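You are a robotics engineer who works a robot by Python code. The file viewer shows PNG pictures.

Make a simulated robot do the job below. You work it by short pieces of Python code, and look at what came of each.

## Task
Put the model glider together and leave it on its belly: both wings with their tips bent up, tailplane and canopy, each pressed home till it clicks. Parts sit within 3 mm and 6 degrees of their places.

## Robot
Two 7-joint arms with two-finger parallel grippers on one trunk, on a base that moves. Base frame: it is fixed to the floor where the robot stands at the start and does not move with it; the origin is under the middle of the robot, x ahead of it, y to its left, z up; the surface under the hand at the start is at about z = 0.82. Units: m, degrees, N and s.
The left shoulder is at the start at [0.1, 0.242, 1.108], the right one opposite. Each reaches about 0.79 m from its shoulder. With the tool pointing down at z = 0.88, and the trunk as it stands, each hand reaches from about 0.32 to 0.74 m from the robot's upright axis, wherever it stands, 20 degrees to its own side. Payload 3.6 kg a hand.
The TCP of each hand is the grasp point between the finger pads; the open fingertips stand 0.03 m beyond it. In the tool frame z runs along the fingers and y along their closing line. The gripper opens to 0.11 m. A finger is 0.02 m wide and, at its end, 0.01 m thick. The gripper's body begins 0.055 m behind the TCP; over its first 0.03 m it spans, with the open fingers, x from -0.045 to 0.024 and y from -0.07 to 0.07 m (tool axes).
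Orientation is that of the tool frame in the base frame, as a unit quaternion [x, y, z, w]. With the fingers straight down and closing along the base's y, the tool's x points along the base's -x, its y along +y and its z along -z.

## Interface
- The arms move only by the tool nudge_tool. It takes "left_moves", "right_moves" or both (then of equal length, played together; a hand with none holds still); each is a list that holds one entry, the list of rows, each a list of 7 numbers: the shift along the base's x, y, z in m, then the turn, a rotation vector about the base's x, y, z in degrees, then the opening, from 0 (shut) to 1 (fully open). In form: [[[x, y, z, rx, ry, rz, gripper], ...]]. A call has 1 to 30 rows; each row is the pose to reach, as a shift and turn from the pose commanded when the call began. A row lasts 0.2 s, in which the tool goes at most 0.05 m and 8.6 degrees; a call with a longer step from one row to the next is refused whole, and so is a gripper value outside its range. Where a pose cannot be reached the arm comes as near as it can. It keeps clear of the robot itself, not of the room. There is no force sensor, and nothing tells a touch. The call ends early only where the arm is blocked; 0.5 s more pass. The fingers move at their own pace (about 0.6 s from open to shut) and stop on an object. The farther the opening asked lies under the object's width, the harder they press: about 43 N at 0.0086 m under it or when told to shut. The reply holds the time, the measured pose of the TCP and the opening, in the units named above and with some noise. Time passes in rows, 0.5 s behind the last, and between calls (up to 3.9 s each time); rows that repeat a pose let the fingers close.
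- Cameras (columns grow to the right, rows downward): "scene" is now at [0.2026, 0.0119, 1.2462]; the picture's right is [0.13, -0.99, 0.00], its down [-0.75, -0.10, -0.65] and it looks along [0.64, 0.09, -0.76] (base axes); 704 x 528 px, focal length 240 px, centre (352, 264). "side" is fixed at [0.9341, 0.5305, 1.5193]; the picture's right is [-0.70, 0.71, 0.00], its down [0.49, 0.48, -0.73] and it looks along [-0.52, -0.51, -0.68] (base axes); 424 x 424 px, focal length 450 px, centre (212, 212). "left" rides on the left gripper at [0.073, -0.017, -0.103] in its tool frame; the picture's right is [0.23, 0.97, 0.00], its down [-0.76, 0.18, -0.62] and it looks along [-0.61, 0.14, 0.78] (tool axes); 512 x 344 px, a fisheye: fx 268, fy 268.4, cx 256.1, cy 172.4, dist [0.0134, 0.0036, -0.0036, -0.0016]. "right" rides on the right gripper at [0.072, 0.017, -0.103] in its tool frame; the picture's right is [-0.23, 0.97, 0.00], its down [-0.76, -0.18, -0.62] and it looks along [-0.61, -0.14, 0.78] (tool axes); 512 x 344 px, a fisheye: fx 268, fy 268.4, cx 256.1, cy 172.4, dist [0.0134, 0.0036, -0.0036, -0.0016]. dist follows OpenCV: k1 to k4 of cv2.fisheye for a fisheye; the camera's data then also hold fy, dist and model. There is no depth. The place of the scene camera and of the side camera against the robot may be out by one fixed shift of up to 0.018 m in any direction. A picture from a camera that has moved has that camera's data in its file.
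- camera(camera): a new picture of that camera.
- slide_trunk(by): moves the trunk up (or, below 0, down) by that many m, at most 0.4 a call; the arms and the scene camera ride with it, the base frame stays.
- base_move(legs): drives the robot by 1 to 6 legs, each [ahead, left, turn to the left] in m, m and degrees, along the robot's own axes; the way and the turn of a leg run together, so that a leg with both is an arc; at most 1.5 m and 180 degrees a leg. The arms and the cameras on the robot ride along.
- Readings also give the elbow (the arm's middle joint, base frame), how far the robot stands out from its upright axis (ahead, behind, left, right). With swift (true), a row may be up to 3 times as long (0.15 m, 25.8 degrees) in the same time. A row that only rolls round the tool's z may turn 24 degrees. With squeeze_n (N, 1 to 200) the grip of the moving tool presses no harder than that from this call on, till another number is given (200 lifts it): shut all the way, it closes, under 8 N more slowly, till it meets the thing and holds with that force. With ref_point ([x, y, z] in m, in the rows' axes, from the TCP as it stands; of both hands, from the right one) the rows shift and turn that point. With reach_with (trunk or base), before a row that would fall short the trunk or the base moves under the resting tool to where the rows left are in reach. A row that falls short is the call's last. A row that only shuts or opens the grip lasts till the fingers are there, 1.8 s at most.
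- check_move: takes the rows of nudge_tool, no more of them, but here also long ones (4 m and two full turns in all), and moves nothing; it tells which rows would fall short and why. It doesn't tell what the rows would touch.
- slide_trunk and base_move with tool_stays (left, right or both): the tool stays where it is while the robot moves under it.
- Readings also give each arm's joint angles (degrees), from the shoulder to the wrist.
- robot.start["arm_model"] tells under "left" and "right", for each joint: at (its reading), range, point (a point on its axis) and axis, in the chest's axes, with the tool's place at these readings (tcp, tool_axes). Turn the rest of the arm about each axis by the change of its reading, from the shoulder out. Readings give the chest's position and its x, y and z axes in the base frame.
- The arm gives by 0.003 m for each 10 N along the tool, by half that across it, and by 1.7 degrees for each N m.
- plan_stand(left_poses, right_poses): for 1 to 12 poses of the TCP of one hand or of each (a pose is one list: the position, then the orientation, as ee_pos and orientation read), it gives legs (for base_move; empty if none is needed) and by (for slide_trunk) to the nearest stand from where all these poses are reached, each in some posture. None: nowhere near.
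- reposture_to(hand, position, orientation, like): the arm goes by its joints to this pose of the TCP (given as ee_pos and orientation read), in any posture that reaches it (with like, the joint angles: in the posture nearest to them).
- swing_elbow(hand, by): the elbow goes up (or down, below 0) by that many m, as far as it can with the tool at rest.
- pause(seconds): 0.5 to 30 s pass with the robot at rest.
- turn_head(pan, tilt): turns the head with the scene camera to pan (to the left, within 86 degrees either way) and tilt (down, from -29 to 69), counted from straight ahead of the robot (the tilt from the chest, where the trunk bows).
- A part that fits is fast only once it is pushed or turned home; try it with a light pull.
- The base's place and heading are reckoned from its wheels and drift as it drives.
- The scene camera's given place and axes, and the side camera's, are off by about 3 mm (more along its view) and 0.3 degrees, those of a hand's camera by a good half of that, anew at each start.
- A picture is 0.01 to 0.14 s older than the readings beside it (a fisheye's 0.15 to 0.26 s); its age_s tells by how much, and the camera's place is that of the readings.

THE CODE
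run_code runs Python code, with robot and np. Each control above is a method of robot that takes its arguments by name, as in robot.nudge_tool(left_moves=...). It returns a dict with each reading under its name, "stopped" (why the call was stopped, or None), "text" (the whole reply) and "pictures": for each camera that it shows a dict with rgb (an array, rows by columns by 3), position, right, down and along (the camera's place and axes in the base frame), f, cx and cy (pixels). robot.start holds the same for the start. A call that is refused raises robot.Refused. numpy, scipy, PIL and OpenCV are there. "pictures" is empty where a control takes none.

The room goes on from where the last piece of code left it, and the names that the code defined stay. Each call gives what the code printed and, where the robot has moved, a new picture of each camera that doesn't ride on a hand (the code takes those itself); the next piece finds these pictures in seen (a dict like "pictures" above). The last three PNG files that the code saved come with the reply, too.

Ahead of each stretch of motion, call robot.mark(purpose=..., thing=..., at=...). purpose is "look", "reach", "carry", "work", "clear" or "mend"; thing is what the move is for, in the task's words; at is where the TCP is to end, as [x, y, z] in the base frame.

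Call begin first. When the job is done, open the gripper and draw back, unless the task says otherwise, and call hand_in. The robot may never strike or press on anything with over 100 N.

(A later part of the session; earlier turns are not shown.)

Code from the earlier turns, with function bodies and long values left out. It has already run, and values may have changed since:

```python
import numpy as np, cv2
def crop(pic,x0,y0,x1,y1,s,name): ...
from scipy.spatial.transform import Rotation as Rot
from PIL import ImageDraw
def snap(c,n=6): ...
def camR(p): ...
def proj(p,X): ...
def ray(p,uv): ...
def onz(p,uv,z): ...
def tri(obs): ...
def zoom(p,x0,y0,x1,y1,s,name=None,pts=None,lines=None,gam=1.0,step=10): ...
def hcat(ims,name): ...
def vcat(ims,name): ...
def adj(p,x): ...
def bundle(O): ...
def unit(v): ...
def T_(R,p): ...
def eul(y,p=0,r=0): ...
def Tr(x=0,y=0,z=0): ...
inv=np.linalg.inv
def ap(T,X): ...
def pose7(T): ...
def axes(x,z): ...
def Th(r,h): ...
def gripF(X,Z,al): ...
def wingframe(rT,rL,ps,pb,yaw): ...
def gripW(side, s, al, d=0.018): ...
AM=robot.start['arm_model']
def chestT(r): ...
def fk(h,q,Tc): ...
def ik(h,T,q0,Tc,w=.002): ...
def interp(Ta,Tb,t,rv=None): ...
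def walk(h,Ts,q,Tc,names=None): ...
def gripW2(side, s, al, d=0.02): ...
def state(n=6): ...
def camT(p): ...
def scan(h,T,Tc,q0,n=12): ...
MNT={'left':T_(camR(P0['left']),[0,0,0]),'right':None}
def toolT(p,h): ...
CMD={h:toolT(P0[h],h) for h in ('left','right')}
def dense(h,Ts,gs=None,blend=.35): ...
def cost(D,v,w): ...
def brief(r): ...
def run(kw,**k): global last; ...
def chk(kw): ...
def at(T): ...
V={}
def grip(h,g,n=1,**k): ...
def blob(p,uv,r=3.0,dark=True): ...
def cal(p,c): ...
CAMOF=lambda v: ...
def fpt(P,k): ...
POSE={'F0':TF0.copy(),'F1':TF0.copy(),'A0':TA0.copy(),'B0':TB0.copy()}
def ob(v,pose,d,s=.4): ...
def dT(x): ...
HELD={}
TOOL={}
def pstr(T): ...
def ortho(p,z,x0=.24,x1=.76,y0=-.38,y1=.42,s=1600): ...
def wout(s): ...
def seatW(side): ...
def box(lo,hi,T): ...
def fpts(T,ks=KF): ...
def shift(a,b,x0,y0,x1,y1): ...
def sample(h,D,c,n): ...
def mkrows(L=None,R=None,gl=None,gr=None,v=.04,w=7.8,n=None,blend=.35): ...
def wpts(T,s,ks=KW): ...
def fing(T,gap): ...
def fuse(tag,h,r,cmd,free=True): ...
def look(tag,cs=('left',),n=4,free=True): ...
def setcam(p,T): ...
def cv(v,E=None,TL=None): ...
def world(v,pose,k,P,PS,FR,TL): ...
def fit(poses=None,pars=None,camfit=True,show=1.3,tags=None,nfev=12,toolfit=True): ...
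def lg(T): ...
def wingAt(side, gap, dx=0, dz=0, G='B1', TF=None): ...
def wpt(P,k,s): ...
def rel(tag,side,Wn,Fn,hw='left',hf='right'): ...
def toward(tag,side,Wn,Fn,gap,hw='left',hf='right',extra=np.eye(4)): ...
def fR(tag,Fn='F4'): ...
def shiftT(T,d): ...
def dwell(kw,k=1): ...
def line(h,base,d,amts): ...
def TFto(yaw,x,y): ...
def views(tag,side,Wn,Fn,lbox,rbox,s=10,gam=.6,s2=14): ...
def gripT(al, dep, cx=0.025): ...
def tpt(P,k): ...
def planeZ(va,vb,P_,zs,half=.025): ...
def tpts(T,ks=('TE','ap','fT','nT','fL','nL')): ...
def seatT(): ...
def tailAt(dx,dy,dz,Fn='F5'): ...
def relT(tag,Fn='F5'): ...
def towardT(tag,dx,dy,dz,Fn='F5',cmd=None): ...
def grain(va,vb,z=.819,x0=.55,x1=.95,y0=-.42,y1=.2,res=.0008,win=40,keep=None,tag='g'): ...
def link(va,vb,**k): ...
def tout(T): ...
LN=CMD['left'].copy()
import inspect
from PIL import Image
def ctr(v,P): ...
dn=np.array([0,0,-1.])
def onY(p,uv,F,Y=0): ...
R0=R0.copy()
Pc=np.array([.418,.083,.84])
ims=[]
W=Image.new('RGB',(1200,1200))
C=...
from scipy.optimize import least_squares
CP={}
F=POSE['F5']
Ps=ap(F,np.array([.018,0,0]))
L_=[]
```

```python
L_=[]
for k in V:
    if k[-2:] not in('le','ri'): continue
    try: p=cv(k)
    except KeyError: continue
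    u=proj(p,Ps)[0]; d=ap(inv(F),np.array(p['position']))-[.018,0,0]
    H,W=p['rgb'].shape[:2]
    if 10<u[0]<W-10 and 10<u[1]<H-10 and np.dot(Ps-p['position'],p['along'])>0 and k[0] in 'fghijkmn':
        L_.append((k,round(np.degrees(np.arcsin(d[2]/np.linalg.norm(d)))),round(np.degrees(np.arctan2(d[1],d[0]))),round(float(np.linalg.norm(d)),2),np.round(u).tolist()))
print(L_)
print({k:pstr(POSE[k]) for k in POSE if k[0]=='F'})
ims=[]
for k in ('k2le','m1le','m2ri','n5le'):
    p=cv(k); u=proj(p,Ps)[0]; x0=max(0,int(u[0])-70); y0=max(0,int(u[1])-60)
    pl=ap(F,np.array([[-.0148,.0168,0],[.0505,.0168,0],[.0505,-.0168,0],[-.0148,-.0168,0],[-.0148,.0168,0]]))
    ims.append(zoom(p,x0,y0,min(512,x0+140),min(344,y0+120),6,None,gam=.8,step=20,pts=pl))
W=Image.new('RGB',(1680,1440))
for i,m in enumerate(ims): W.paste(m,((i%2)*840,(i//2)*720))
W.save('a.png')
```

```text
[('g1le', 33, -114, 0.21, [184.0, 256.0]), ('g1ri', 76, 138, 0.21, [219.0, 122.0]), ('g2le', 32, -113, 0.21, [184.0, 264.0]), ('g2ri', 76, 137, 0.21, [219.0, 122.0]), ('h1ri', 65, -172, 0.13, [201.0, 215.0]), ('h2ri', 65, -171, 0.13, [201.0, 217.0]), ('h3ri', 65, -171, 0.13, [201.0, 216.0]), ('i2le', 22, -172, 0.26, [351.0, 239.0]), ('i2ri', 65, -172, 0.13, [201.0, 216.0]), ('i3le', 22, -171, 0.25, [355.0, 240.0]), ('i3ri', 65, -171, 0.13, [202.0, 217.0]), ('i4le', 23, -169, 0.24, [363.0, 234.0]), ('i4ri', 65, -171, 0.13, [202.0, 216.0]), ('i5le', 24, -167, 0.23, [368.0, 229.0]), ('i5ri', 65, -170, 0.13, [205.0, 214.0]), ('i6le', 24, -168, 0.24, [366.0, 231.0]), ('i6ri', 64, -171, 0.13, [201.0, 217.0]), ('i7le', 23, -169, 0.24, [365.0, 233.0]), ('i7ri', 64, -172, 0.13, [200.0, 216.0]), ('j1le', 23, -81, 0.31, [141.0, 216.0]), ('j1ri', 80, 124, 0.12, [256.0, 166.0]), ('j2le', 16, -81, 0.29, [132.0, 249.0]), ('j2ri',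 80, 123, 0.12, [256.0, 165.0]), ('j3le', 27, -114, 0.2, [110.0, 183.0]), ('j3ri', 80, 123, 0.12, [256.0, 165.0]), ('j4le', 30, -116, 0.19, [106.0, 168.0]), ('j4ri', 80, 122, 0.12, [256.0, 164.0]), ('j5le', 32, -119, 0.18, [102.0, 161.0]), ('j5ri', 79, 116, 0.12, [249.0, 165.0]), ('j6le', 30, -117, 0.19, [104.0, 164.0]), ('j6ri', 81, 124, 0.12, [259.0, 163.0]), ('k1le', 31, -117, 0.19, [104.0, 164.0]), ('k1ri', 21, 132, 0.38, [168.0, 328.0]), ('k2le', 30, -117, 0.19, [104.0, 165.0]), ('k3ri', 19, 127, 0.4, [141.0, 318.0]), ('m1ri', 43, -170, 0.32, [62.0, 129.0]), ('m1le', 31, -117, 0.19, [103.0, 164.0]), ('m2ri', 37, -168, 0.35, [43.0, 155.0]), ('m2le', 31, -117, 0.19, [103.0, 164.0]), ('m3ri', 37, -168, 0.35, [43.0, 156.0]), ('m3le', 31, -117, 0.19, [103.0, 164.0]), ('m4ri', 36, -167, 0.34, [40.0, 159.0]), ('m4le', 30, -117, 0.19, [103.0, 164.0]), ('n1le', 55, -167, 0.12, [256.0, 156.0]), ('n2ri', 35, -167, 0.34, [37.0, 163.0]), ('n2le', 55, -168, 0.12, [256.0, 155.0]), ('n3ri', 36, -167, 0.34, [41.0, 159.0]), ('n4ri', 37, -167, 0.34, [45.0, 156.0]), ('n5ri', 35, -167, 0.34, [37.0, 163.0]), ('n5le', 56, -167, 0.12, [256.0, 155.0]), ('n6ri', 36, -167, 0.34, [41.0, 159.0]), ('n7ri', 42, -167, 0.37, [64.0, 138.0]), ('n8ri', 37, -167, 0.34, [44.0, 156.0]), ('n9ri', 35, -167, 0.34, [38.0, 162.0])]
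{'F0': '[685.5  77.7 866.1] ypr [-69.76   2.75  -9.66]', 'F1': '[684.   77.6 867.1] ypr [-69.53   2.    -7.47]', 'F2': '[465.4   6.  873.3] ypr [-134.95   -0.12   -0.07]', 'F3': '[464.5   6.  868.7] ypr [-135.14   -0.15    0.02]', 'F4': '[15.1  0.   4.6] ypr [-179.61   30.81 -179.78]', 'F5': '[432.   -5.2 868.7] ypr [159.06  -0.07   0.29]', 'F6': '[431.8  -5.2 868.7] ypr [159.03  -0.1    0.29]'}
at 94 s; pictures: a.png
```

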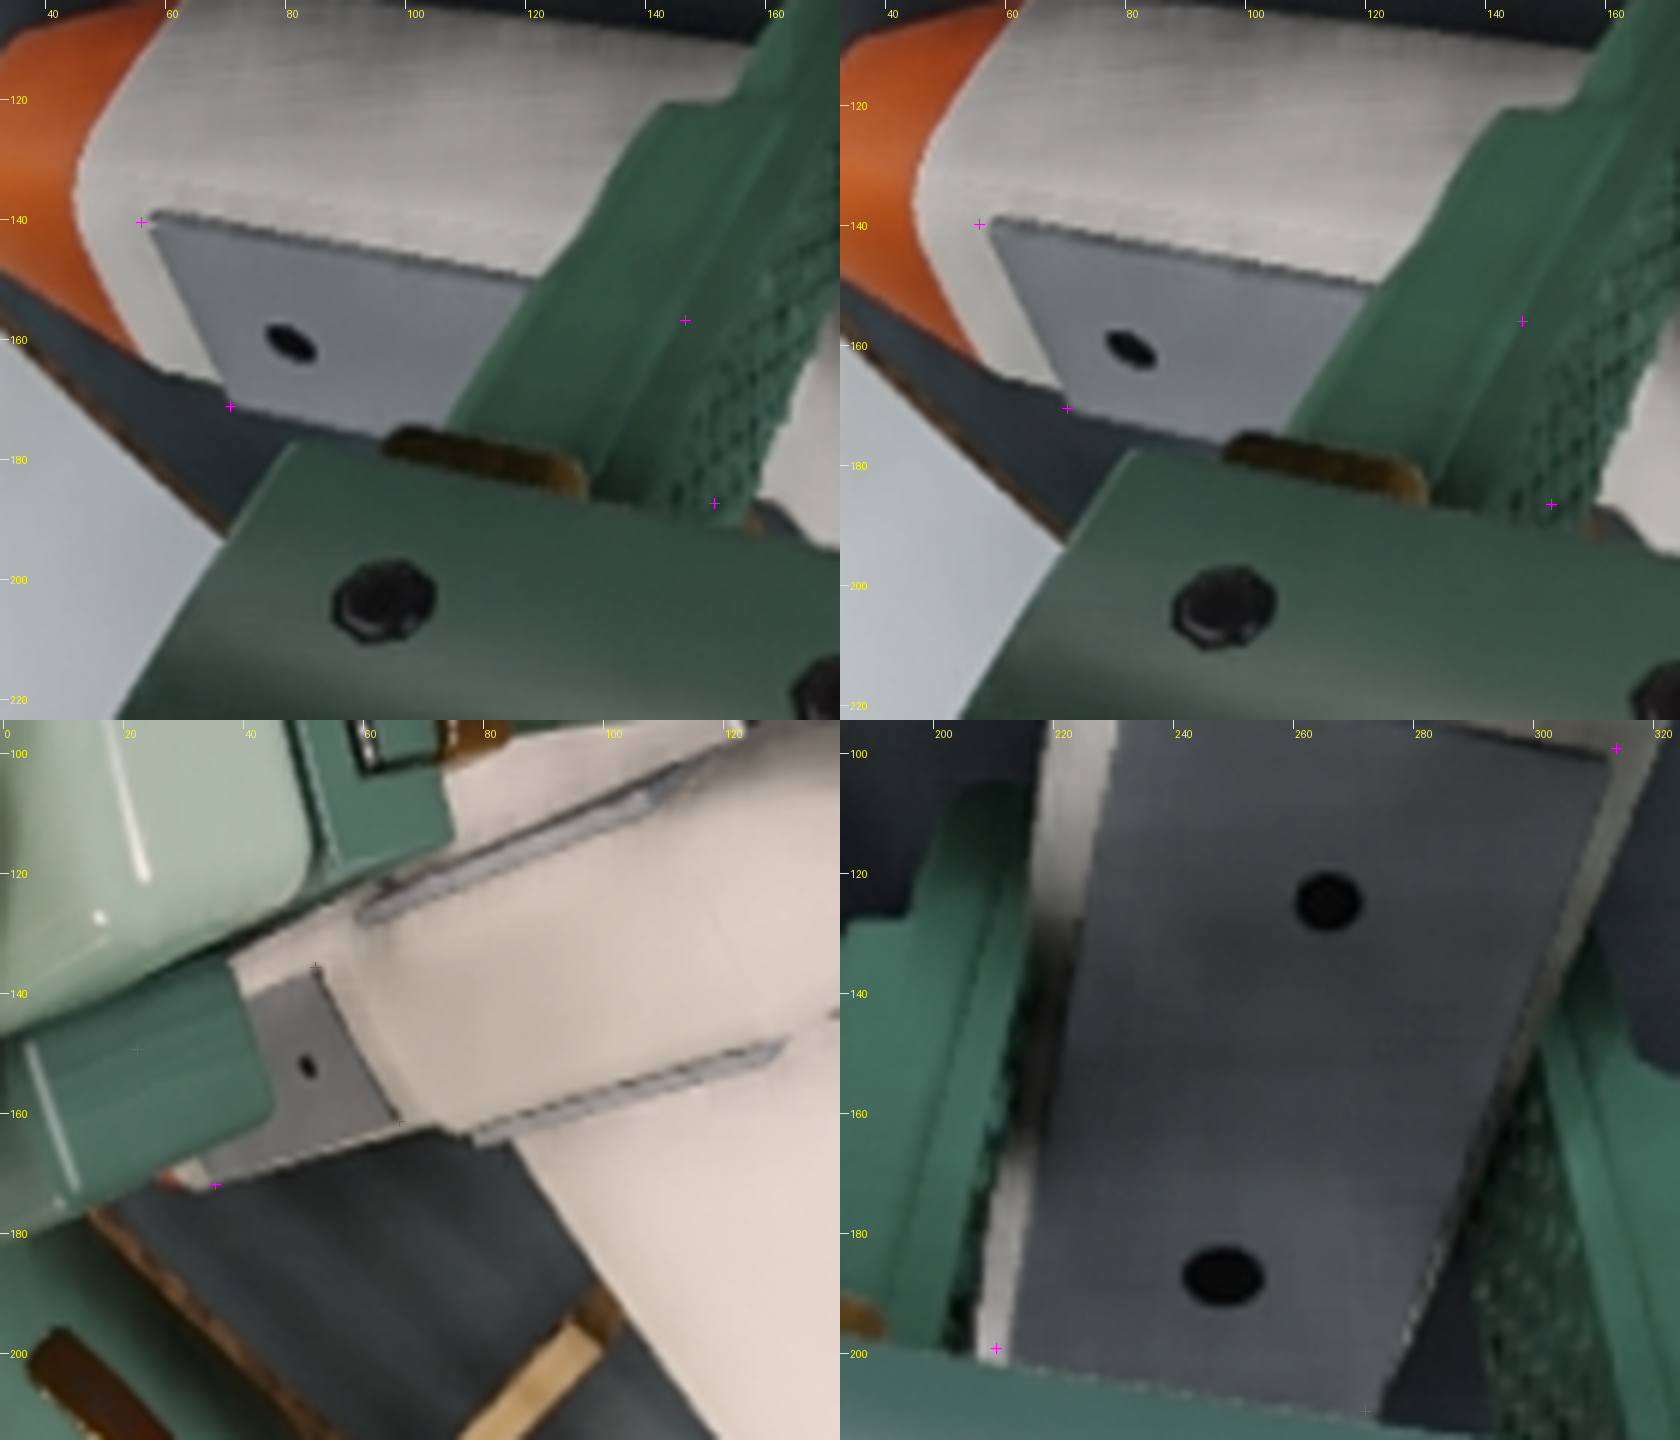

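```python
import cv2
from scipy.ndimage import map_coordinates, gaussian_filter
from scipy.spatial import ConvexHull
print(AM['left']['range'],AM['right']['range'])
# canopy frame: origin at front edge centre on the base plane, x forward, z up
SS=np.array([0,.25,.5,.75,1])
def canopy(par,m=17):
    Lc,n=par[0],par[11]; w=par[1:6]; h=par[6:11]; th=np.linspace(0,np.pi,m)
    c=np.sign(np.cos(th))*np.abs(np.cos(th))**(2/n); s=np.abs(np.sin(th))**(2/n)
    return np.vstack([np.c_[np.full(m,-Lc*SS[i]),w[i]*c,h[i]*s] for i in range(5)])
def hull2(p,T,par):
    U=proj(p,ap(T,canopy(par))); return U[ConvexHull(U).vertices]
def sdist(H,Q):
    E=np.roll(H,-1,0)-H; N=np.c_[E[:,1],-E[:,0]]; N/=np.linalg.norm(N,axis=1)[:,None]+1e-12
    return ((Q[:,None,:]-H[None])*N[None]).sum(2).max(1)
def edges(p,H,rng=3,stp=3,skip=None):
    im=gaussian_filter((p['rgb']/255.)**.6,(.5,.5,0)); out=[]
    E=np.roll(H,-1,0)-H; l=np.linalg.norm(E,axis=1); cs=np.r_[0,np.cumsum(l)]
    for s in np.arange(0,cs[-1],stp):
        i=np.searchsorted(cs,s,'right')-1; q=H[i]+E[i]*(s-cs[i])/l[i]; n=np.array([E[i,1],-E[i,0]])/l[i]
        if skip and skip(q): continue
        t=np.arange(-rng-1,rng+2.01,.25); P=q+t[:,None]*n
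        if P.min()<1 or P[:,0].max()>im.shape[1]-2 or P[:,1].max()>im.shape[0]-2: continue
        c=np.array([map_coordinates(im[...,k],P[:,::-1].T,order=1) for k in range(3)]).T
        d=np.linalg.norm(c-c[-4:].mean(0),axis=1)
        if d[:-4].max()<.05: continue
        # outermost rise
        j=len(t)-4
        while j>0 and d[j]<.035: j-=1
        if j<2: continue
        top=d[max(0,j-6):j+1].max(); k=j+1 if j+1<len(t) else j
        while k>0 and d[k]<top/2: k-=1
        out.append(q+(t[k]+.25*(d[k]-top/2)/max(d[k]-d[min(k+1,len(t)-1)],1e-6))*n)
    return np.array(out)
par=np.array([.075,.0118,.017,.0185,.0185,.017,.002,.012,.017,.016,.009,2.])
TC=T_(Rot.from_euler('z',-10,degrees=True).as_matrix(),np.array([.4537,.0772,.8387]))
VS={'j3le':None,'k2le':None,'n5le':lambda q:q[1]>172+(q[0]-80)*.14,'i7ri':None,'g2ri':None,'g1le':lambda q:q[1]>172+(q[0]-80)*.14 or q[0]>157,'0sc':None,'0si':None,'f1le':None,'j4le':None,'h2ri':None}
def mkT(x): return T_(Rot.from_euler('ZYX',x[3:6]).as_matrix(),x[:3])
x=np.r_[TC[:3,3],np.radians(-10),0,0]; off=np.zeros((len(VS),2)); par0=par.copy()
for it in range(4):
    EP={v:edges(cv(v),hull2(cv(v),mkT(x),par)+off[i],rng=4 if it<2 and v[-2:] in('le','ri') else 2,stp=3 if v[-2:] in('le','ri') else 2,skip=s) for i,(v,s) in enumerate(VS.items())}
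    PV={v:cv(v) for v in VS}
    def res(z):
        x_,p_,o_=z[:6],z[6:18],z[18:].reshape(-1,2)
        return np.concatenate([sdist(hull2(PV[v],mkT(x_),p_)+o_[i],EP[v])/.5 for i,v in enumerate(VS)]+[(o_/np.array([[.9 if v[-2:] in('le','ri') else .4] for v in VS])).ravel(),(p_-par0)/np.r_[[.01]*11,1.5],x_[4:]/.05])
    s=least_squares(res,np.r_[x,par,off.ravel()],x_scale=np.r_[[1e-3]*3,[.01]*3,[1e-3]*11,.1,[.5]*(2*len(VS))],loss='soft_l1',max_nfev=25)
    x,par,off=s.x[:6],s.x[6:18],s.x[18:].reshape(-1,2)
    print(it,pstr(mkT(x)),np.round(par[:11]*1000,1),round(par[11],2),'rms',round(np.sqrt(np.mean(s.fun**2))*.5,2))
print(np.round(off,1).tolist())
TC=mkT(x); CPAR=par.copy()
W=Image.new('RGB',(1800,1300))
for i,k in enumerate(('j3le','k2le','n5le','i7ri','g2ri','g1le')):
    p=cv(k); u=proj(p,Pc)[0]; x0=max(0,int(u[0])-60); y0=max(0,int(u[1])-65)
    im=zoom(p,x0,y0,x0+120,y0+130,5,None,gam=.55,step=20); d=ImageDraw.Draw(im); H=hull2(p,TC,par)+off[list(VS).index(k)]
    d.line([((a-x0+.5)*5,(b-y0+.5)*5) for a,b in np.vstack([H,H[:1]])],fill=(0,255,0))
    for a,b in EP[k]: d.ellipse([(a-x0+.5)*5-1.5,(b-y0+.5)*5-1.5,(a-x0+.5)*5+1.5,(b-y0+.5)*5+1.5],fill=(255,0,0))
    W.paste(im,((i%3)*600,(i//3)*650))
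W.save('a.png')
```

```text
[[-66.0, 170.0], [-23.0, 147.0], [-147.0, 147.0], [2.0, 144.0], [-164.0, 164.0], [-164.0, 164.0], [-172.0, 172.0]] [[-66.0, 170.0], [-23.0, 147.0], [-147.0, 147.0], [2.0, 144.0], [-164.0, 164.0], [-164.0, 164.0], [-172.0, 172.0]]
0 [453.1  76.4 836.3] ypr [-10.17  -0.77   2.51] [80.5 12.9 19.  21.  20.1 18.5 -0.1  8.5 14.  18.3 10.7] 3.05 rms 1.82
code94:10: RuntimeWarning: divide by zero encountered in power
  c=np.sign(np.cos(th))*np.abs(np.cos(th))**(2/n); s=np.abs(np.sin(th))**(2/n)
code2:14: RuntimeWarning: invalid value encountered in matmul
  X=np.atleast_2d(np.array(X,float)); c=(X-p['position'])@camR(p)
Traceback (most recent call last):
  File "code94", line 47, in <module>
    s=least_squares(res,np.r_[x,par,off.ravel()],x_scale=np.r_[[1e-3]*3,[.01]*3,[1e-3]*11,.1,[.5]*(2*len(VS))],loss='soft_l1',max_nfev=25)
  File "code94", line 46, in res
    return np.concatenate([sdist(hull2(PV[v],mkT(x_),p_)+o_[i],EP[v])/.5 for i,v in enumerate(VS)]+[(o_/np.array([[.9 if v[-2:] in('le','ri') else .4] for v in VS])).ravel(),(p_-par0)/np.r_[[.01]*11,1.5],x_[4:]/.05])
                                 ~~~~~^^^^^^^^^^^^^^^^^^
  File "code94", line 13, in hull2
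    U=proj(p,ap(T,canopy(par))); return U[ConvexHull(U).vertices]
                                          ~~~~~~~~~~^^^
ValueError: Points cannot contain NaN
at 94 s; pictures: none, as the robot has not moved
```

```python
def edges(p,H,rng=3,stp=3,skip=None):
    im=gaussian_filter((p['rgb']/255.)**.6,(.6,.6,0)); out=[]
    E=np.roll(H,-1,0)-H; l=np.linalg.norm(E,axis=1); cs=np.r_[0,np.cumsum(l)]
    for s in np.arange(0,cs[-1],stp):
        i=np.searchsorted(cs,s,'right')-1; q=H[i]+E[i]*(s-cs[i])/l[i]; n=np.array([E[i,1],-E[i,0]])/l[i]
        if skip and skip(q): continue
        t=np.arange(-rng-.5,rng+.51,.25); P=q+t[:,None]*n
        if P.min()<1 or P[:,0].max()>im.shape[1]-2 or P[:,1].max()>im.shape[0]-2: continue
        c=np.array([map_coordinates(im[...,k],P[:,::-1].T,order=1) for k in range(3)]).T
        dc=c[4:]-c[:-4]; g=np.linalg.norm(dc,axis=1)+1.0*np.abs(dc[:,2]-dc[:,1]); tt=t[2:-2]
        pk=[j for j in range(1,len(g)-1) if g[j]>=g[j-1] and g[j]>=g[j+1] and g[j]>max(.025,.45*g.max())]
        if not pk: continue
        out.append(q+tt[pk[-1]]*n)
    return np.array(out).reshape(-1,2)
par=par0.copy(); x=np.r_[.4537,.0772,.8387,np.radians(-10),0,0]
VS={'j3le':None,'k2le':None,'n5le':lambda q:q[1]>172+(q[0]-80)*.14,'i7ri':None,'g2ri':None,'g1le':lambda q:q[1]>172+(q[0]-80)*.14 or q[0]>157,'0sc':None,'0si':None,'j4le':None}
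off=np.zeros((len(VS),2)); PV={v:cv(v) for v in VS}
for it in range(5):
    EP={v:edges(cv(v),hull2(cv(v),mkT(x),par)+off[i],rng=(4 if it<2 else 2.5) if v[-2:] in('le','ri') else 1.5,stp=3 if v[-2:] in('le','ri') else 2,skip=s) for i,(v,s) in enumerate(VS.items())}
    def res(z):
        x_,p_,o_=z[:6],z[6:18].copy(),z[18:].reshape(-1,2); p_[11]=np.clip(p_[11],1.1,6)
        return np.concatenate([sdist(hull2(PV[v],mkT(x_),p_)+o_[i],EP[v])/.5 for i,v in enumerate(VS)]+[(o_/np.array([[.9 if v[-2:] in('le','ri') else .4] for v in VS])).ravel(),(z[6:18]-par0)/np.r_[[.01]*11,1.5],x_[4:]/.05])
    s=least_squares(res,np.r_[x,par,off.ravel()],x_scale=np.r_[[1e-3]*3,[.01]*3,[1e-3]*11,.1,[.5]*(2*len(VS))],loss='soft_l1',max_nfev=25)
    x,par,off=s.x[:6],s.x[6:18],s.x[18:].reshape(-1,2)
    print(it,pstr(mkT(x)),np.round(par[:11]*1000,1),round(par[11],2),'rms',round(np.sqrt(np.mean(s.fun**2))*.5,2))
print(np.round(off,1).tolist())
TC=mkT(x); CPAR=par.copy()
W=Image.new('RGB',(1800,1300))
for i,k in enumerate(('j3le','k2le','n5le','i7ri','g2ri','g1le')):
    p=cv(k); u=proj(p,Pc)[0]; x0=max(0,int(u[0])-60); y0=max(0,int(u[1])-65)
    im=zoom(p,x0,y0,x0+120,y0+130,5,None,gam=.55,step=20); d=ImageDraw.Draw(im); H=hull2(p,TC,par)+off[list(VS).index(k)]
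    d.line([((a-x0+.5)*5,(b-y0+.5)*5) for a,b in np.vstack([H,H[:1]])],fill=(0,255,0))
    for a,b in EP[k]: d.ellipse([(a-x0+.5)*5-1.5,(b-y0+.5)*5-1.5,(a-x0+.5)*5+1.5,(b-y0+.5)*5+1.5],fill=(255,0,0))
    W.paste(im,((i%3)*600,(i//3)*650))
W.save('a.png')
```

```text
0 [454.1  77.2 838.8] ypr [-9.75 -0.97  0.3 ] [76.2 12.6 17.1 18.6 18.9 17.5 -0.  12.8 16.2 13.2 11.5] 3.13 rms 0.97
1 [454.5  77.2 839.3] ypr [-9.88 -1.6   0.58] [76.6 12.5 17.  18.3 18.6 17.2  0.1  9.8 14.6 16.  13.5] 4.89 rms 0.81
2 [454.6  77.3 839.1] ypr [-9.99 -0.71  1.11] [76.2 12.4 17.  18.5 18.8 17.8  1.1 11.3 15.8 16.9 14.7] 3.64 rms 0.55
3 [454.5  77.4 838.9] ypr [-9.96 -0.01  0.8 ] [76.2 12.4 17.2 18.7 19.2 18.4  2.1 13.2 18.2 18.4 15.9] 2.67 rms 0.58
4 [454.5  77.5 838.7] ypr [-9.92  0.19  0.81] [75.9 12.4 17.2 18.7 19.2 18.5  2.4 14.1 18.7 19.  16.6] 2.53 rms 0.53
[[-0.0, 0.7], [0.9, 0.7], [0.4, 1.1], [-0.1, -0.1], [0.3, 0.2], [-0.0, -1.0], [0.0, 0.1], [0.2, 0.3], [0.4, 1.2]]
at 94 s; pictures: a.png
```

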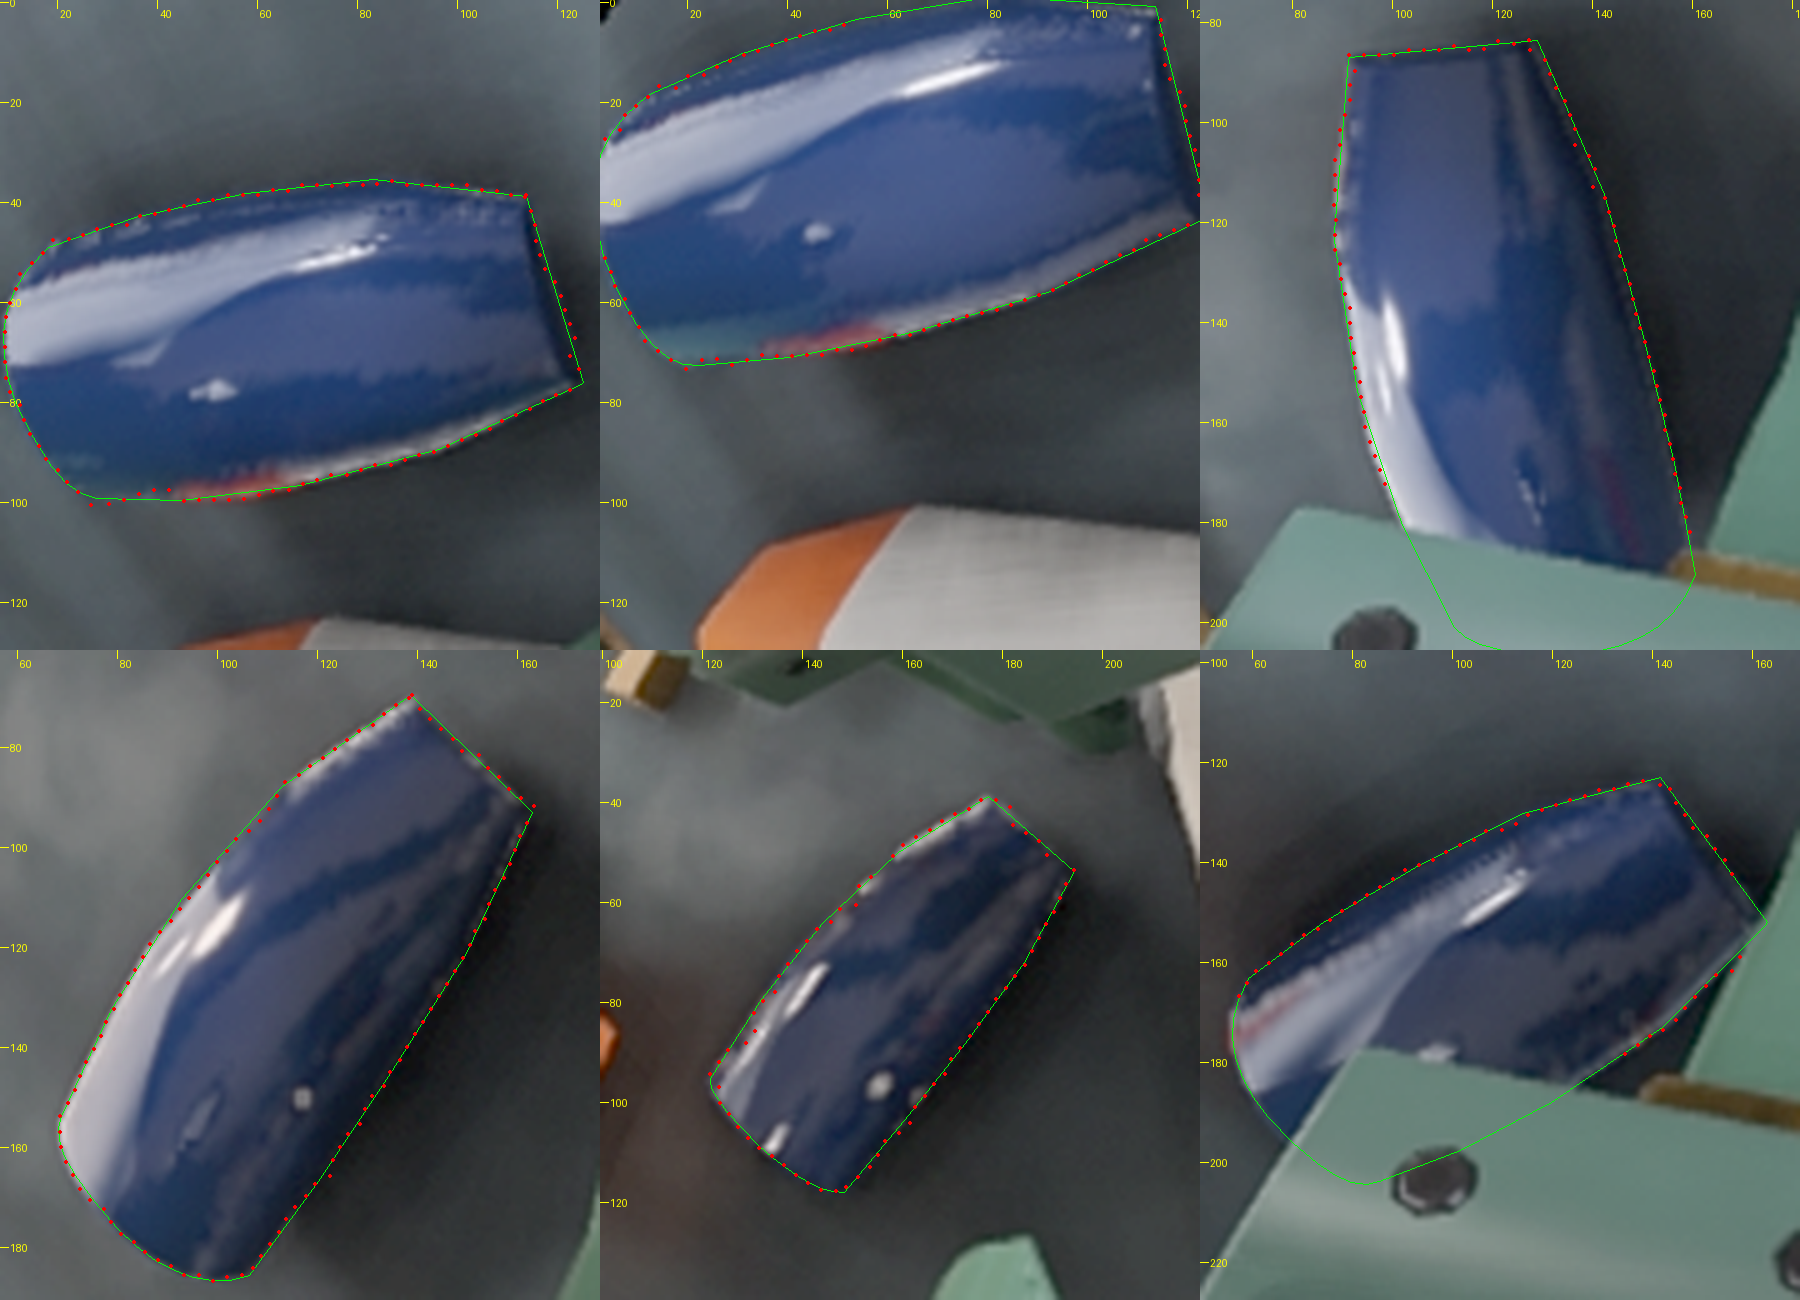

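```python
def chest(r): return T_(np.array(r['chest axes']).T,np.array(r['chest position']))
Tc=chest(last)
qL=np.array(last['left_joint angles']); qR=np.array(last['right_joint angles'])
print('fk check',pstr(fk('right',qR,Tc)[0]),pstr(fk('left',qL,Tc)[0]))
F=POSE['F5']; Fh=T_(Rot.from_euler('z',159.05,degrees=True).as_matrix(),F[:3,3])
def lookpose(X,Y,Z,lean,az=0):
    l=np.radians(lean); Rz=Rot.from_euler('z',az,degrees=True).as_matrix()
    R=Fh[:3,:3]@Rz@axes([0,np.cos(l),-np.sin(l)],[0,-np.sin(l),-np.cos(l)])
    c=ap(Fh,np.array([X,Y,Z])); return T_(R,c-R@MNT['right'][:3,3])
Rup=shiftT(CMD['right'],[0,0,.05]) if False else T_(CMD['right'][:3,:3],CMD['right'][:3,3]+[0,0,.05])
for a in [(.018,.24,.058,50,0),(.018,.26,.06,50,0),(.018,.24,.06,55,0),(.005,.25,.065,50,0)]:
    Tl=lookpose(*a); print(a,pstr(Tl))
    mid=T_(Rot.from_euler('z',-90,degrees=True).as_matrix()@Rup[:3,:3],np.array([.53,-.16,1.02]))
    walk('right',[Rup,mid,Tl],qR,Tc)
# left
GX=-.043
TG=TC.copy(); TG[:3,:3]=Rot.from_euler('z',-9.9,degrees=True).as_matrix()
LG=TG@Tr(GX,0,.0300)@T_(np.diag([1.,-1,-1]),np.zeros(3)); print('LG',pstr(LG))
LS=Fh@Tr(.0179+.038+GX,0,.030)@T_(np.diag([1.,-1,-1]),np.zeros(3)); print('LS',pstr(LS))
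up=lambda T,z:T_(T[:3,:3],T[:3,3]+[0,0,z])
Lmid=T_(Rot.from_euler('z',85,degrees=True).as_matrix()@LG[:3,:3],np.array([.413,.07,.945]))
walk('left',[up(LN,.05),up(LG,.04),LG,up(LG,.06),Lmid,up(LS,.04),LS],qL,Tc)
# fingertip check in side view
p=cv('p8si'); zoom(p,200,180,240,225,20,'a.png',lines=fing(TOOL[('p8','left')],.0394)+fing(TOOL[('p8','left')],.0594),step=5)
```

```text
fk check [649.5 -89.9 953.5] ypr [ 69.06  -4.73 179.81] [410.9   2.  864.1] ypr [ -20.72   -0.64 -179.93]
(0.018, 0.24, 0.058, 50, 0) [ 390.3 -111.9  915.9] ypr [-110.95   50.   -180.  ]
right 0 [ 119.    9. -107.   50.  -98.  103.  -63.] err 0.0/0.0 elb [ 0.4  -0.26  1.19] wr [ 0.64 -0.11  1.19]
right 1 [ 125.   35. -102.   99. -110.  106.   49.] err 0.0/0.0 elb [ 0.35 -0.4   1.21] wr [ 0.51 -0.16  1.21]
right 2 [  63.   65.  -64.  143. -126.   53.  171.] err 0.0/0.0 elb [ 0.23 -0.51  1.02] wr [ 0.34 -0.25  1.04]
(0.018, 0.26, 0.06, 50, 0) [ 383.1 -130.6  917.9] ypr [-110.95   50.   -180.  ]
right 0 [ 119.    9. -107.   50.  -98.  103.  -63.] err 0.0/0.0 elb [ 0.4  -0.26  1.19] wr [ 0.64 -0.11  1.19]
right 1 [ 125.   35. -102.   99. -110.  106.   49.] err 0.0/0.0 elb [ 0.35 -0.4   1.21] wr [ 0.51 -0.16  1.21]
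right 2 [  80.   72.  -83.  143. -118.   43.  171.] err 2.1/2.1 elb [ 0.21 -0.53  1.06] wr [ 0.33 -0.27  1.04]
(0.018, 0.24, 0.06, 55, 0) [ 390.4 -111.5  928.9] ypr [-110.95   55.   -180.  ]
right 0 [ 119.    9. -107.   50.  -98.  103.  -63.] err 0.0/0.0 elb [ 0.4  -0.26  1.19] wr [ 0.64 -0.11  1.19]
right 1 [ 125.   35. -102.   99. -110.  106.   49.] err 0.0/0.0 elb [ 0.35 -0.4   1.21] wr [ 0.51 -0.16  1.21]
right 2 [  62.   67.  -63.  143. -123.   46.  171.] err 0.3/0.3 elb [ 0.22 -0.52  1.02] wr [ 0.34 -0.26  1.04]
(0.005, 0.25, 0.065, 50, 0) [ 398.8 -125.9  922.9] ypr [-110.95   50.   -180.  ]
right 0 [ 119.    9. -107.   50.  -98.  103.  -63.] err 0.0/0.0 elb [ 0.4  -0.26  1.19] wr [ 0.64 -0.11  1.19]
right 1 [ 125.   35. -102.   99. -110.  106.   49.] err 0.0/0.0 elb [ 0.35 -0.4   1.21] wr [ 0.51 -0.16  1.21]
right 2 [  79.   70.  -79.  141. -118.   45.  171.] err 0.0/0.0 elb [ 0.23 -0.52  1.06] wr [ 0.35 -0.26  1.05]
LG [412.1  84.9 868.7] ypr [ -9.9   0.  180. ]
LS [419.9  -0.6 898.7] ypr [ 159.05    0.   -180.  ]
left 0 [ 105.   15.  -93.  110.  125. -106.  -72.] err 0.0/0.0 elb [0.41 0.29 1.12] wr [0.41 0.   1.11]
left 1 [ 105.   30.  -94.  120.  123. -104.  -67.] err 0.0/0.0 elb [0.38 0.37 1.12] wr [0.41 0.08 1.1 ]
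left 2 [  99.   30.  -96.  119.  115. -102.  -68.] err 0.0/0.0 elb [0.38 0.37 1.09] wr [0.41 0.08 1.06]
left 3 [ 108.   30.  -93.  120.  127. -105.  -67.] err 0.0/0.0 elb [0.38 0.37 1.13] wr [0.41 0.08 1.12]
left 4 [ 124.   25. -107.  118.  130.  -88.    9.] err 0.0/0.0 elb [0.38 0.35 1.21] wr [0.41 0.07 1.14]
left 5 [ 137.    6. -121.  107.  138.  -68.   82.] err 0.0/0.0 elb [0.37 0.25 1.27] wr [ 0.42 -0.    1.13]
left 6 [ 132.    4. -124.  108.  131.  -63.   83.] err 0.0/0.0 elb [0.38 0.24 1.25] wr [ 0.42 -0.    1.09]
at 94 s; pictures: a.png
```

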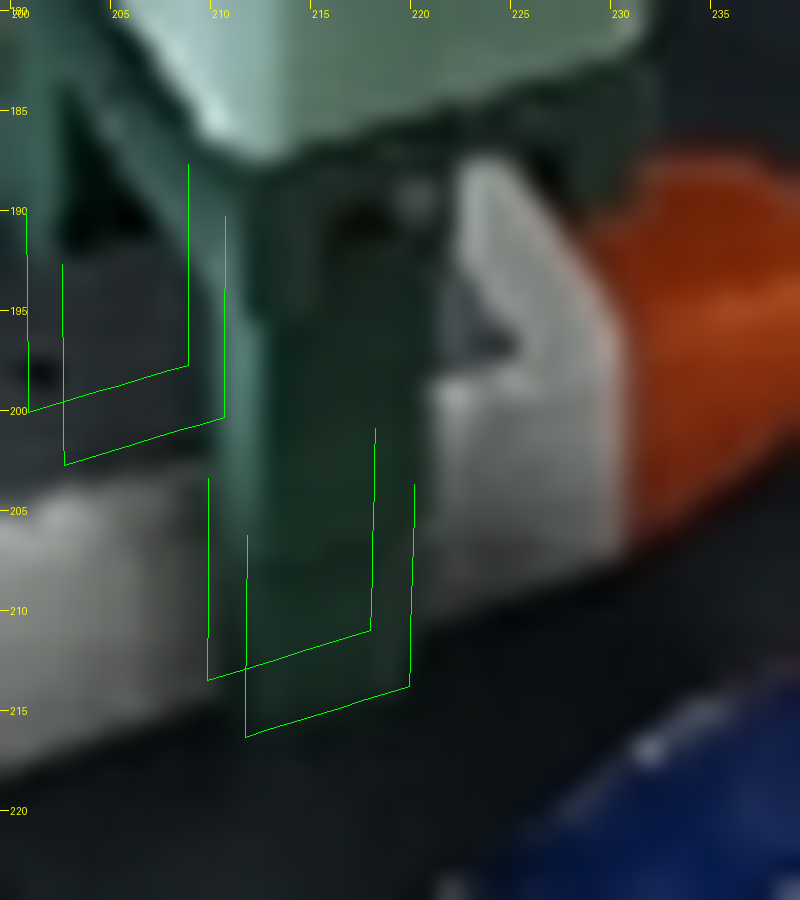

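```python
def corners(T,gap=0.0):
    P=[[x,y,z] for x in(-.045,.024) for y in(-.07,.07) for z in(-.055,-.085)]+[[x,s*(gap/2+t),.03] for x in(-.01,.01) for s in(-1,1) for t in(0,.01)]+[[x,y,z] for x in(.055,.1) for y in(-.008,.042) for z in(-.085,-.135)]
    return ap(T,np.array(P))
for a in [(0,.24,.062,50,25),(0,.24,.062,50,32),(-.01,.23,.065,48,30),(0,.22,.062,48,30)]:
    Tl=lookpose(*a); print(a,pstr(Tl))
    mid=T_(Rot.from_euler('z',-75,degrees=True).as_matrix()@Rup[:3,:3],np.array([.53,-.14,1.02]))
    walk('right',[Rup,mid,Tl],qR,Tc)
    pc=setcam(V['p7ri'],Tl@MNT['right'])
    print('  px',np.round(proj(pc,ap(Fh,np.array([[0,0,0],[.036,0,0],[0,0,.04],[.036,0,.04],[.056,0,.02],[-.02,0,.02]])))).tolist())
print(np.round(ap(inv(Fh),corners(lookpose(0,.24,.062,50,25)))*1000).astype(int).tolist())
print([k for k in POSE if k[0] in 'AB'])
Image.fromarray(V['k2ri']['rgb']).resize((1024,688),Image.LANCZOS).save('a.png')
```

```text
(0, 0.24, 0.062, 50, 25) [ 354.4 -103.   919.9] ypr [-85.95  50.   180.  ]
right 0 [ 119.    9. -107.   50.  -98.  103.  -63.] err 0.0/0.0 elb [ 0.4  -0.26  1.19] wr [ 0.64 -0.11  1.19]
right 1 [ 125.   32. -102.   98. -108.  104.   37.] err 0.0/0.0 elb [ 0.36 -0.38  1.21] wr [ 0.51 -0.14  1.21]
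right 2 [ 84.  65. -85. 137. -92.  50. 133.] err 0.0/0.0 elb [ 0.25 -0.51  1.06] wr [ 0.36 -0.25  1.04]
  px [[170.0, 128.0], [209.0, 123.0], [176.0, 172.0], [216.0, 166.0], [233.0, 141.0], [151.0, 153.0]]
(0, 0.24, 0.062, 50, 32) [ 339.  -103.   919.9] ypr [-78.95  50.   180.  ]
right 0 [ 119.    9. -107.   50.  -98.  103.  -63.] err 0.0/0.0 elb [ 0.4  -0.26  1.19] wr [ 0.64 -0.11  1.19]
right 1 [ 125.   32. -102.   98. -108.  104.   37.] err 0.0/0.0 elb [ 0.36 -0.38  1.21] wr [ 0.51 -0.14  1.21]
right 2 [ 85.  65. -86. 137. -87.  53. 124.] err 0.0/0.0 elb [ 0.25 -0.51  1.06] wr [ 0.37 -0.25  1.04]
  px [[138.0, 133.0], [177.0, 128.0], [144.0, 177.0], [184.0, 171.0], [201.0, 147.0], [119.0, 158.0]]
(-0.01, 0.23, 0.065, 48, 30) [356.4 -97.5 918.6] ypr [-80.95  48.   180.  ]
right 0 [ 119.    9. -107.   50.  -98.  103.  -63.] err 0.0/0.0 elb [ 0.4  -0.26  1.19] wr [ 0.64 -0.11  1.19]
right 1 [ 125.   32. -102.   98. -108.  104.   37.] err 0.0/0.0 elb [ 0.36 -0.38  1.21] wr [ 0.51 -0.14  1.21]
right 2 [ 85.  62. -85. 135. -91.  55. 128.] err 0.0/0.0 elb [ 0.27 -0.5   1.06] wr [ 0.38 -0.24  1.05]
  px [[160.0, 132.0], [200.0, 128.0], [166.0, 177.0], [207.0, 172.0], [225.0, 147.0], [140.0, 157.0]]
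(0, 0.22, 0.062, 48, 30) [350.6 -84.6 915.6] ypr [-80.95  48.   180.  ]
right 0 [ 119.    9. -107.   50.  -98.  103.  -63.] err 0.0/0.0 elb [ 0.4  -0.26  1.19] wr [ 0.64 -0.11  1.19]
right 1 [ 125.   32. -102.   98. -108.  104.   37.] err 0.0/0.0 elb [ 0.36 -0.38  1.21] wr [ 0.51 -0.14  1.21]
right 2 [ 84.  59. -84. 136. -94.  54. 132.] err 0.0/0.0 elb [ 0.27 -0.5   1.05] wr [ 0.37 -0.22  1.04]
  px [[149.0, 134.0], [191.0, 129.0], [155.0, 181.0], [198.0, 175.0], [217.0, 149.0], [128.0, 160.0]]
[[-32, 101, 121], [-41, 122, 140], [95, 161, 121], [86, 181, 140], [-50, 142, 68], [-60, 162, 88], [77, 201, 68], [67, 222, 88], [50, 92, 40], [41, 88, 40], [50, 92, 40], [59, 97, 40], [44, 104, 24], [35, 100, 24], [44, 104, 24], [53, 108, 24], [-12, 207, 64], [-28, 241, 96], [33, 228, 64], [17, 263, 96], [-25, 233, 29], [-41, 268, 61], [21, 254, 29], [5, 289, 61]]
['A0', 'B0', 'B1', 'A1']
at 94 s; pictures: a.png
```

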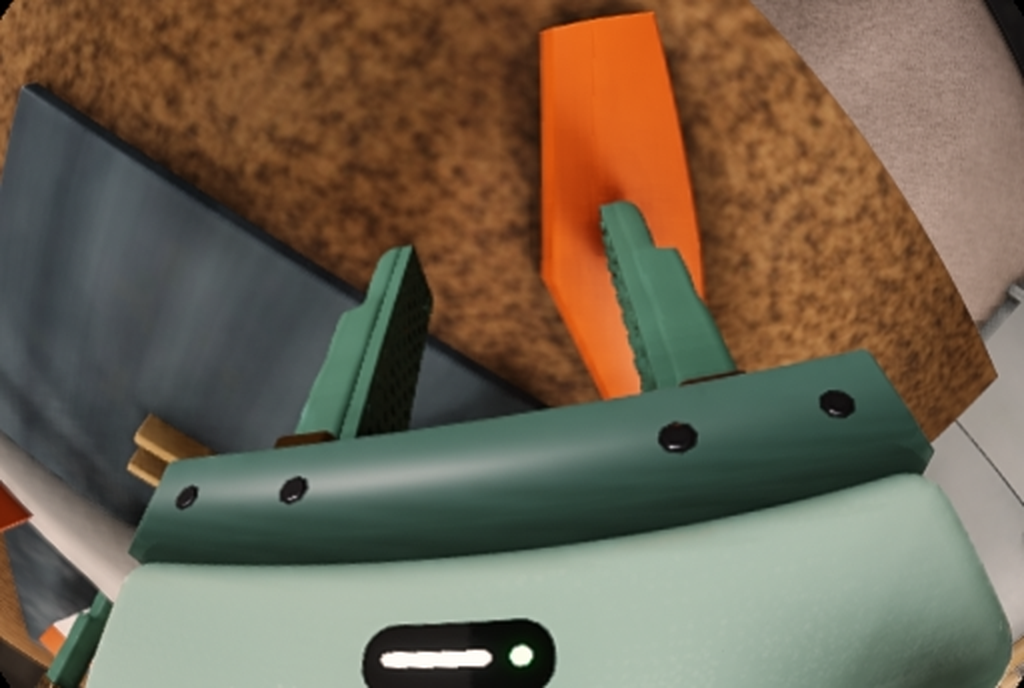

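```python
robot.mark(purpose='clear',thing='tailplane',at=[float(x) for x in R0[:3,3]+[0,0,.001]])
rr=line('right',R0,dn,[-.001,-.001,-.001]); ll=line('left',LN,dn,[.002,.0005,.0005])
for i in (1,2): rr[i][6]=.62; ll[i][6]=.54
r=run({'right_moves':[rr],'left_moves':[ll]},squeeze_n=200)
HELD_T2=HELD.get('T2')
look('q1',('right','left','side','scene'))
print('fuselage',shift(V['p7ri'],V['q1ri'],120,85,205,150),'tailplane',shift(V['p7ri'],V['q1ri'],200,0,290,60))
print('canopy moved?',shift(V['p8sc'],V['q1sc'],306,297,338,345),shift(V['p8si'],V['q1si'],222,208,258,240))
hcat([Image.fromarray(V['q1ri']['rgb']).resize((900,605),Image.LANCZOS),Image.fromarray(V['q1le']['rgb']).resize((900,605),Image.LANCZOS)]).save('a.png') if 'name' not in inspect.signature(hcat).parameters else hcat([Image.fromarray(V['q1ri']['rgb']).resize((900,605),Image.LANCZOS),Image.fromarray(V['q1le']['rgb']).resize((900,605),Image.LANCZOS)],'a.png')
```

```text
t 95.0 stopped None chest [0.0809, -0.0001, 1.1128] base [-0.0036, -0.0003, -0.1]
left [0.41   0.0023 0.8646] err mm [-1.3 -0.3 -0.7] deg [-0.23  0.04  0.27] gap 0.0594 q [97.8, 14.4, -95.0, 109.3, 115.6, -103.2, -73.2] elb [0.4081, 0.2901, 1.0793]
right [ 0.6509 -0.0903  0.952 ] err mm [ 2.6 -1.  -0.9] deg [-0.06  0.14  0.16] gap 0.0685 q [113.7, 10.1, -107.1, 52.5, -98.8, 96.9, -58.9] elb [0.4058, -0.2718, 1.1612]
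q1 right cam tool-cmd mm [1.7 1.2 0. ] deg [-0.08  0.09  0.13]
q1 left cam tool-cmd mm [-1.2 -0.2 -0.5] deg [-0.16  0.    0.12]
fuselage [ 0.016  -0.0337] tailplane [-0.744   0.7983]
canopy moved? [0.0907 0.2162] [0.0299 0.0173]
at 95 s; pictures: scene, side, a.png
```

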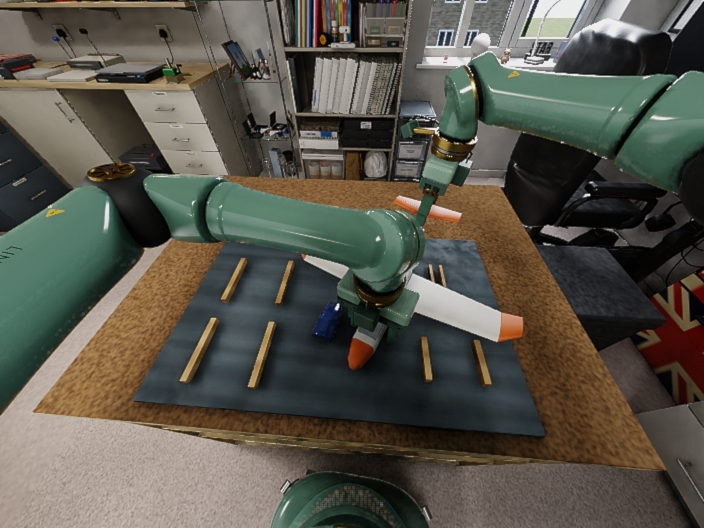

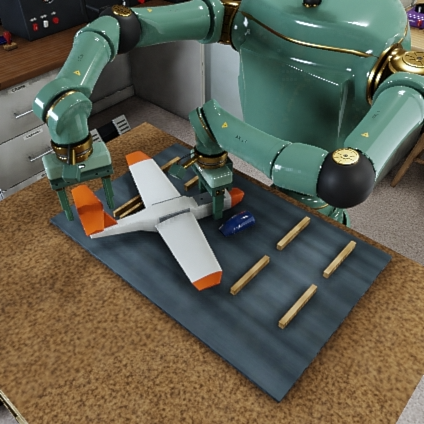

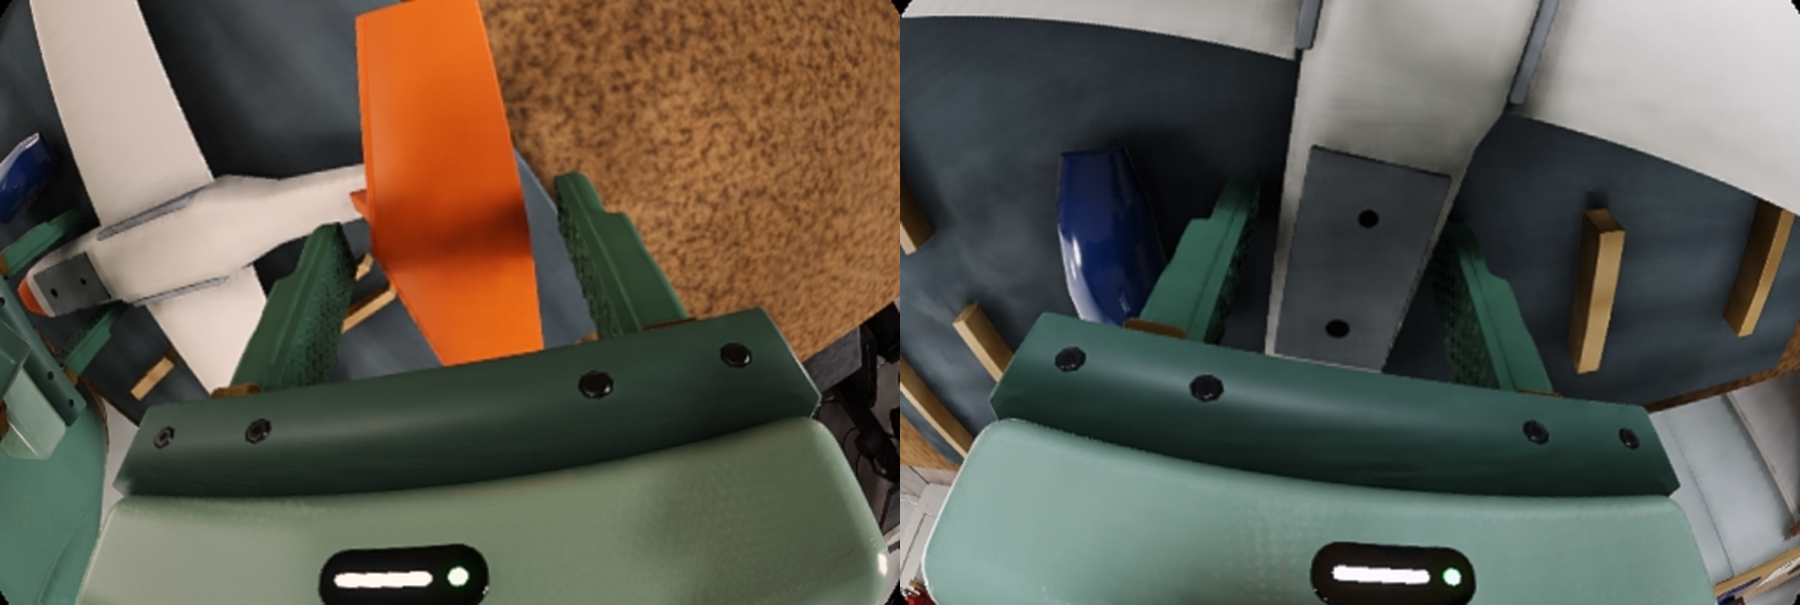

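```python
LH=up(LG,.030)
robot.mark(purpose='reach',thing='canopy',at=[float(x) for x in LG[:3,3]])
kw=mkrows(L=[up(LN,.052),up(LG,.049),LH],R=[up(CMD['right'],.065)],v=.035,blend=[(.3,.25),(.3,.5)])
print(np.round(np.array(kw['left_moves'][0])[:,:3]*1000+CMD['left'][:3,3]*1000,1))
chk(kw); r=run(kw)
look('q2',('left','right','side','scene'))
p=cv('q2le'); H=hull2(p,TC,CPAR)
im=zoom(p,170,40,350,220,6,None,gam=.6,step=20); d=ImageDraw.Draw(im); d.line([((a-170+.5)*6,(b-40+.5)*6) for a,b in np.vstack([H,H[:1]])],fill=(0,255,0)); im.save('a.png')
```

```text
[[411.3   2.6 879.8]
 [411.3   3.9 908.7]
 [411.6  29.6 917.7]
 [411.9  58.7 917.7]
 [412.1  81.4 914. ]
 [412.1  84.9 902.2]
 [412.1  84.9 898.7]]
rows 7 | every row is in reach
t 96.8 stopped None chest [0.0808, 0.0001, 1.1128] base [-0.0036, -0.0003, -0.1]
left [0.4106 0.0846 0.8981] err mm [-1.5 -0.3 -0.6] deg [-0.01 -0.11 -0.08] gap 0.0594 q [103.9, 29.9, -95.1, 120.7, 120.5, -103.3, -66.7] elb [0.3839, 0.3714, 1.1131]
right [ 0.6492 -0.0908  1.0178] err mm [ 0.9 -1.5 -0.1] deg [-0.06  0.14  0.16] gap 0.0685 q [120.1, 8.6, -107.6, 48.8, -97.4, 104.8, -64.4] elb [0.3981, -0.2585, 1.1905]
q2 left cam tool-cmd mm [-3.5 -0.  -1.3] deg [ 0.01 -0.19 -0.21]
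q2 right cam tool-cmd mm [1.  0.4 0.3] deg [-0.04  0.23  0.18]
at 97 s; pictures: scene, side, a.png
```

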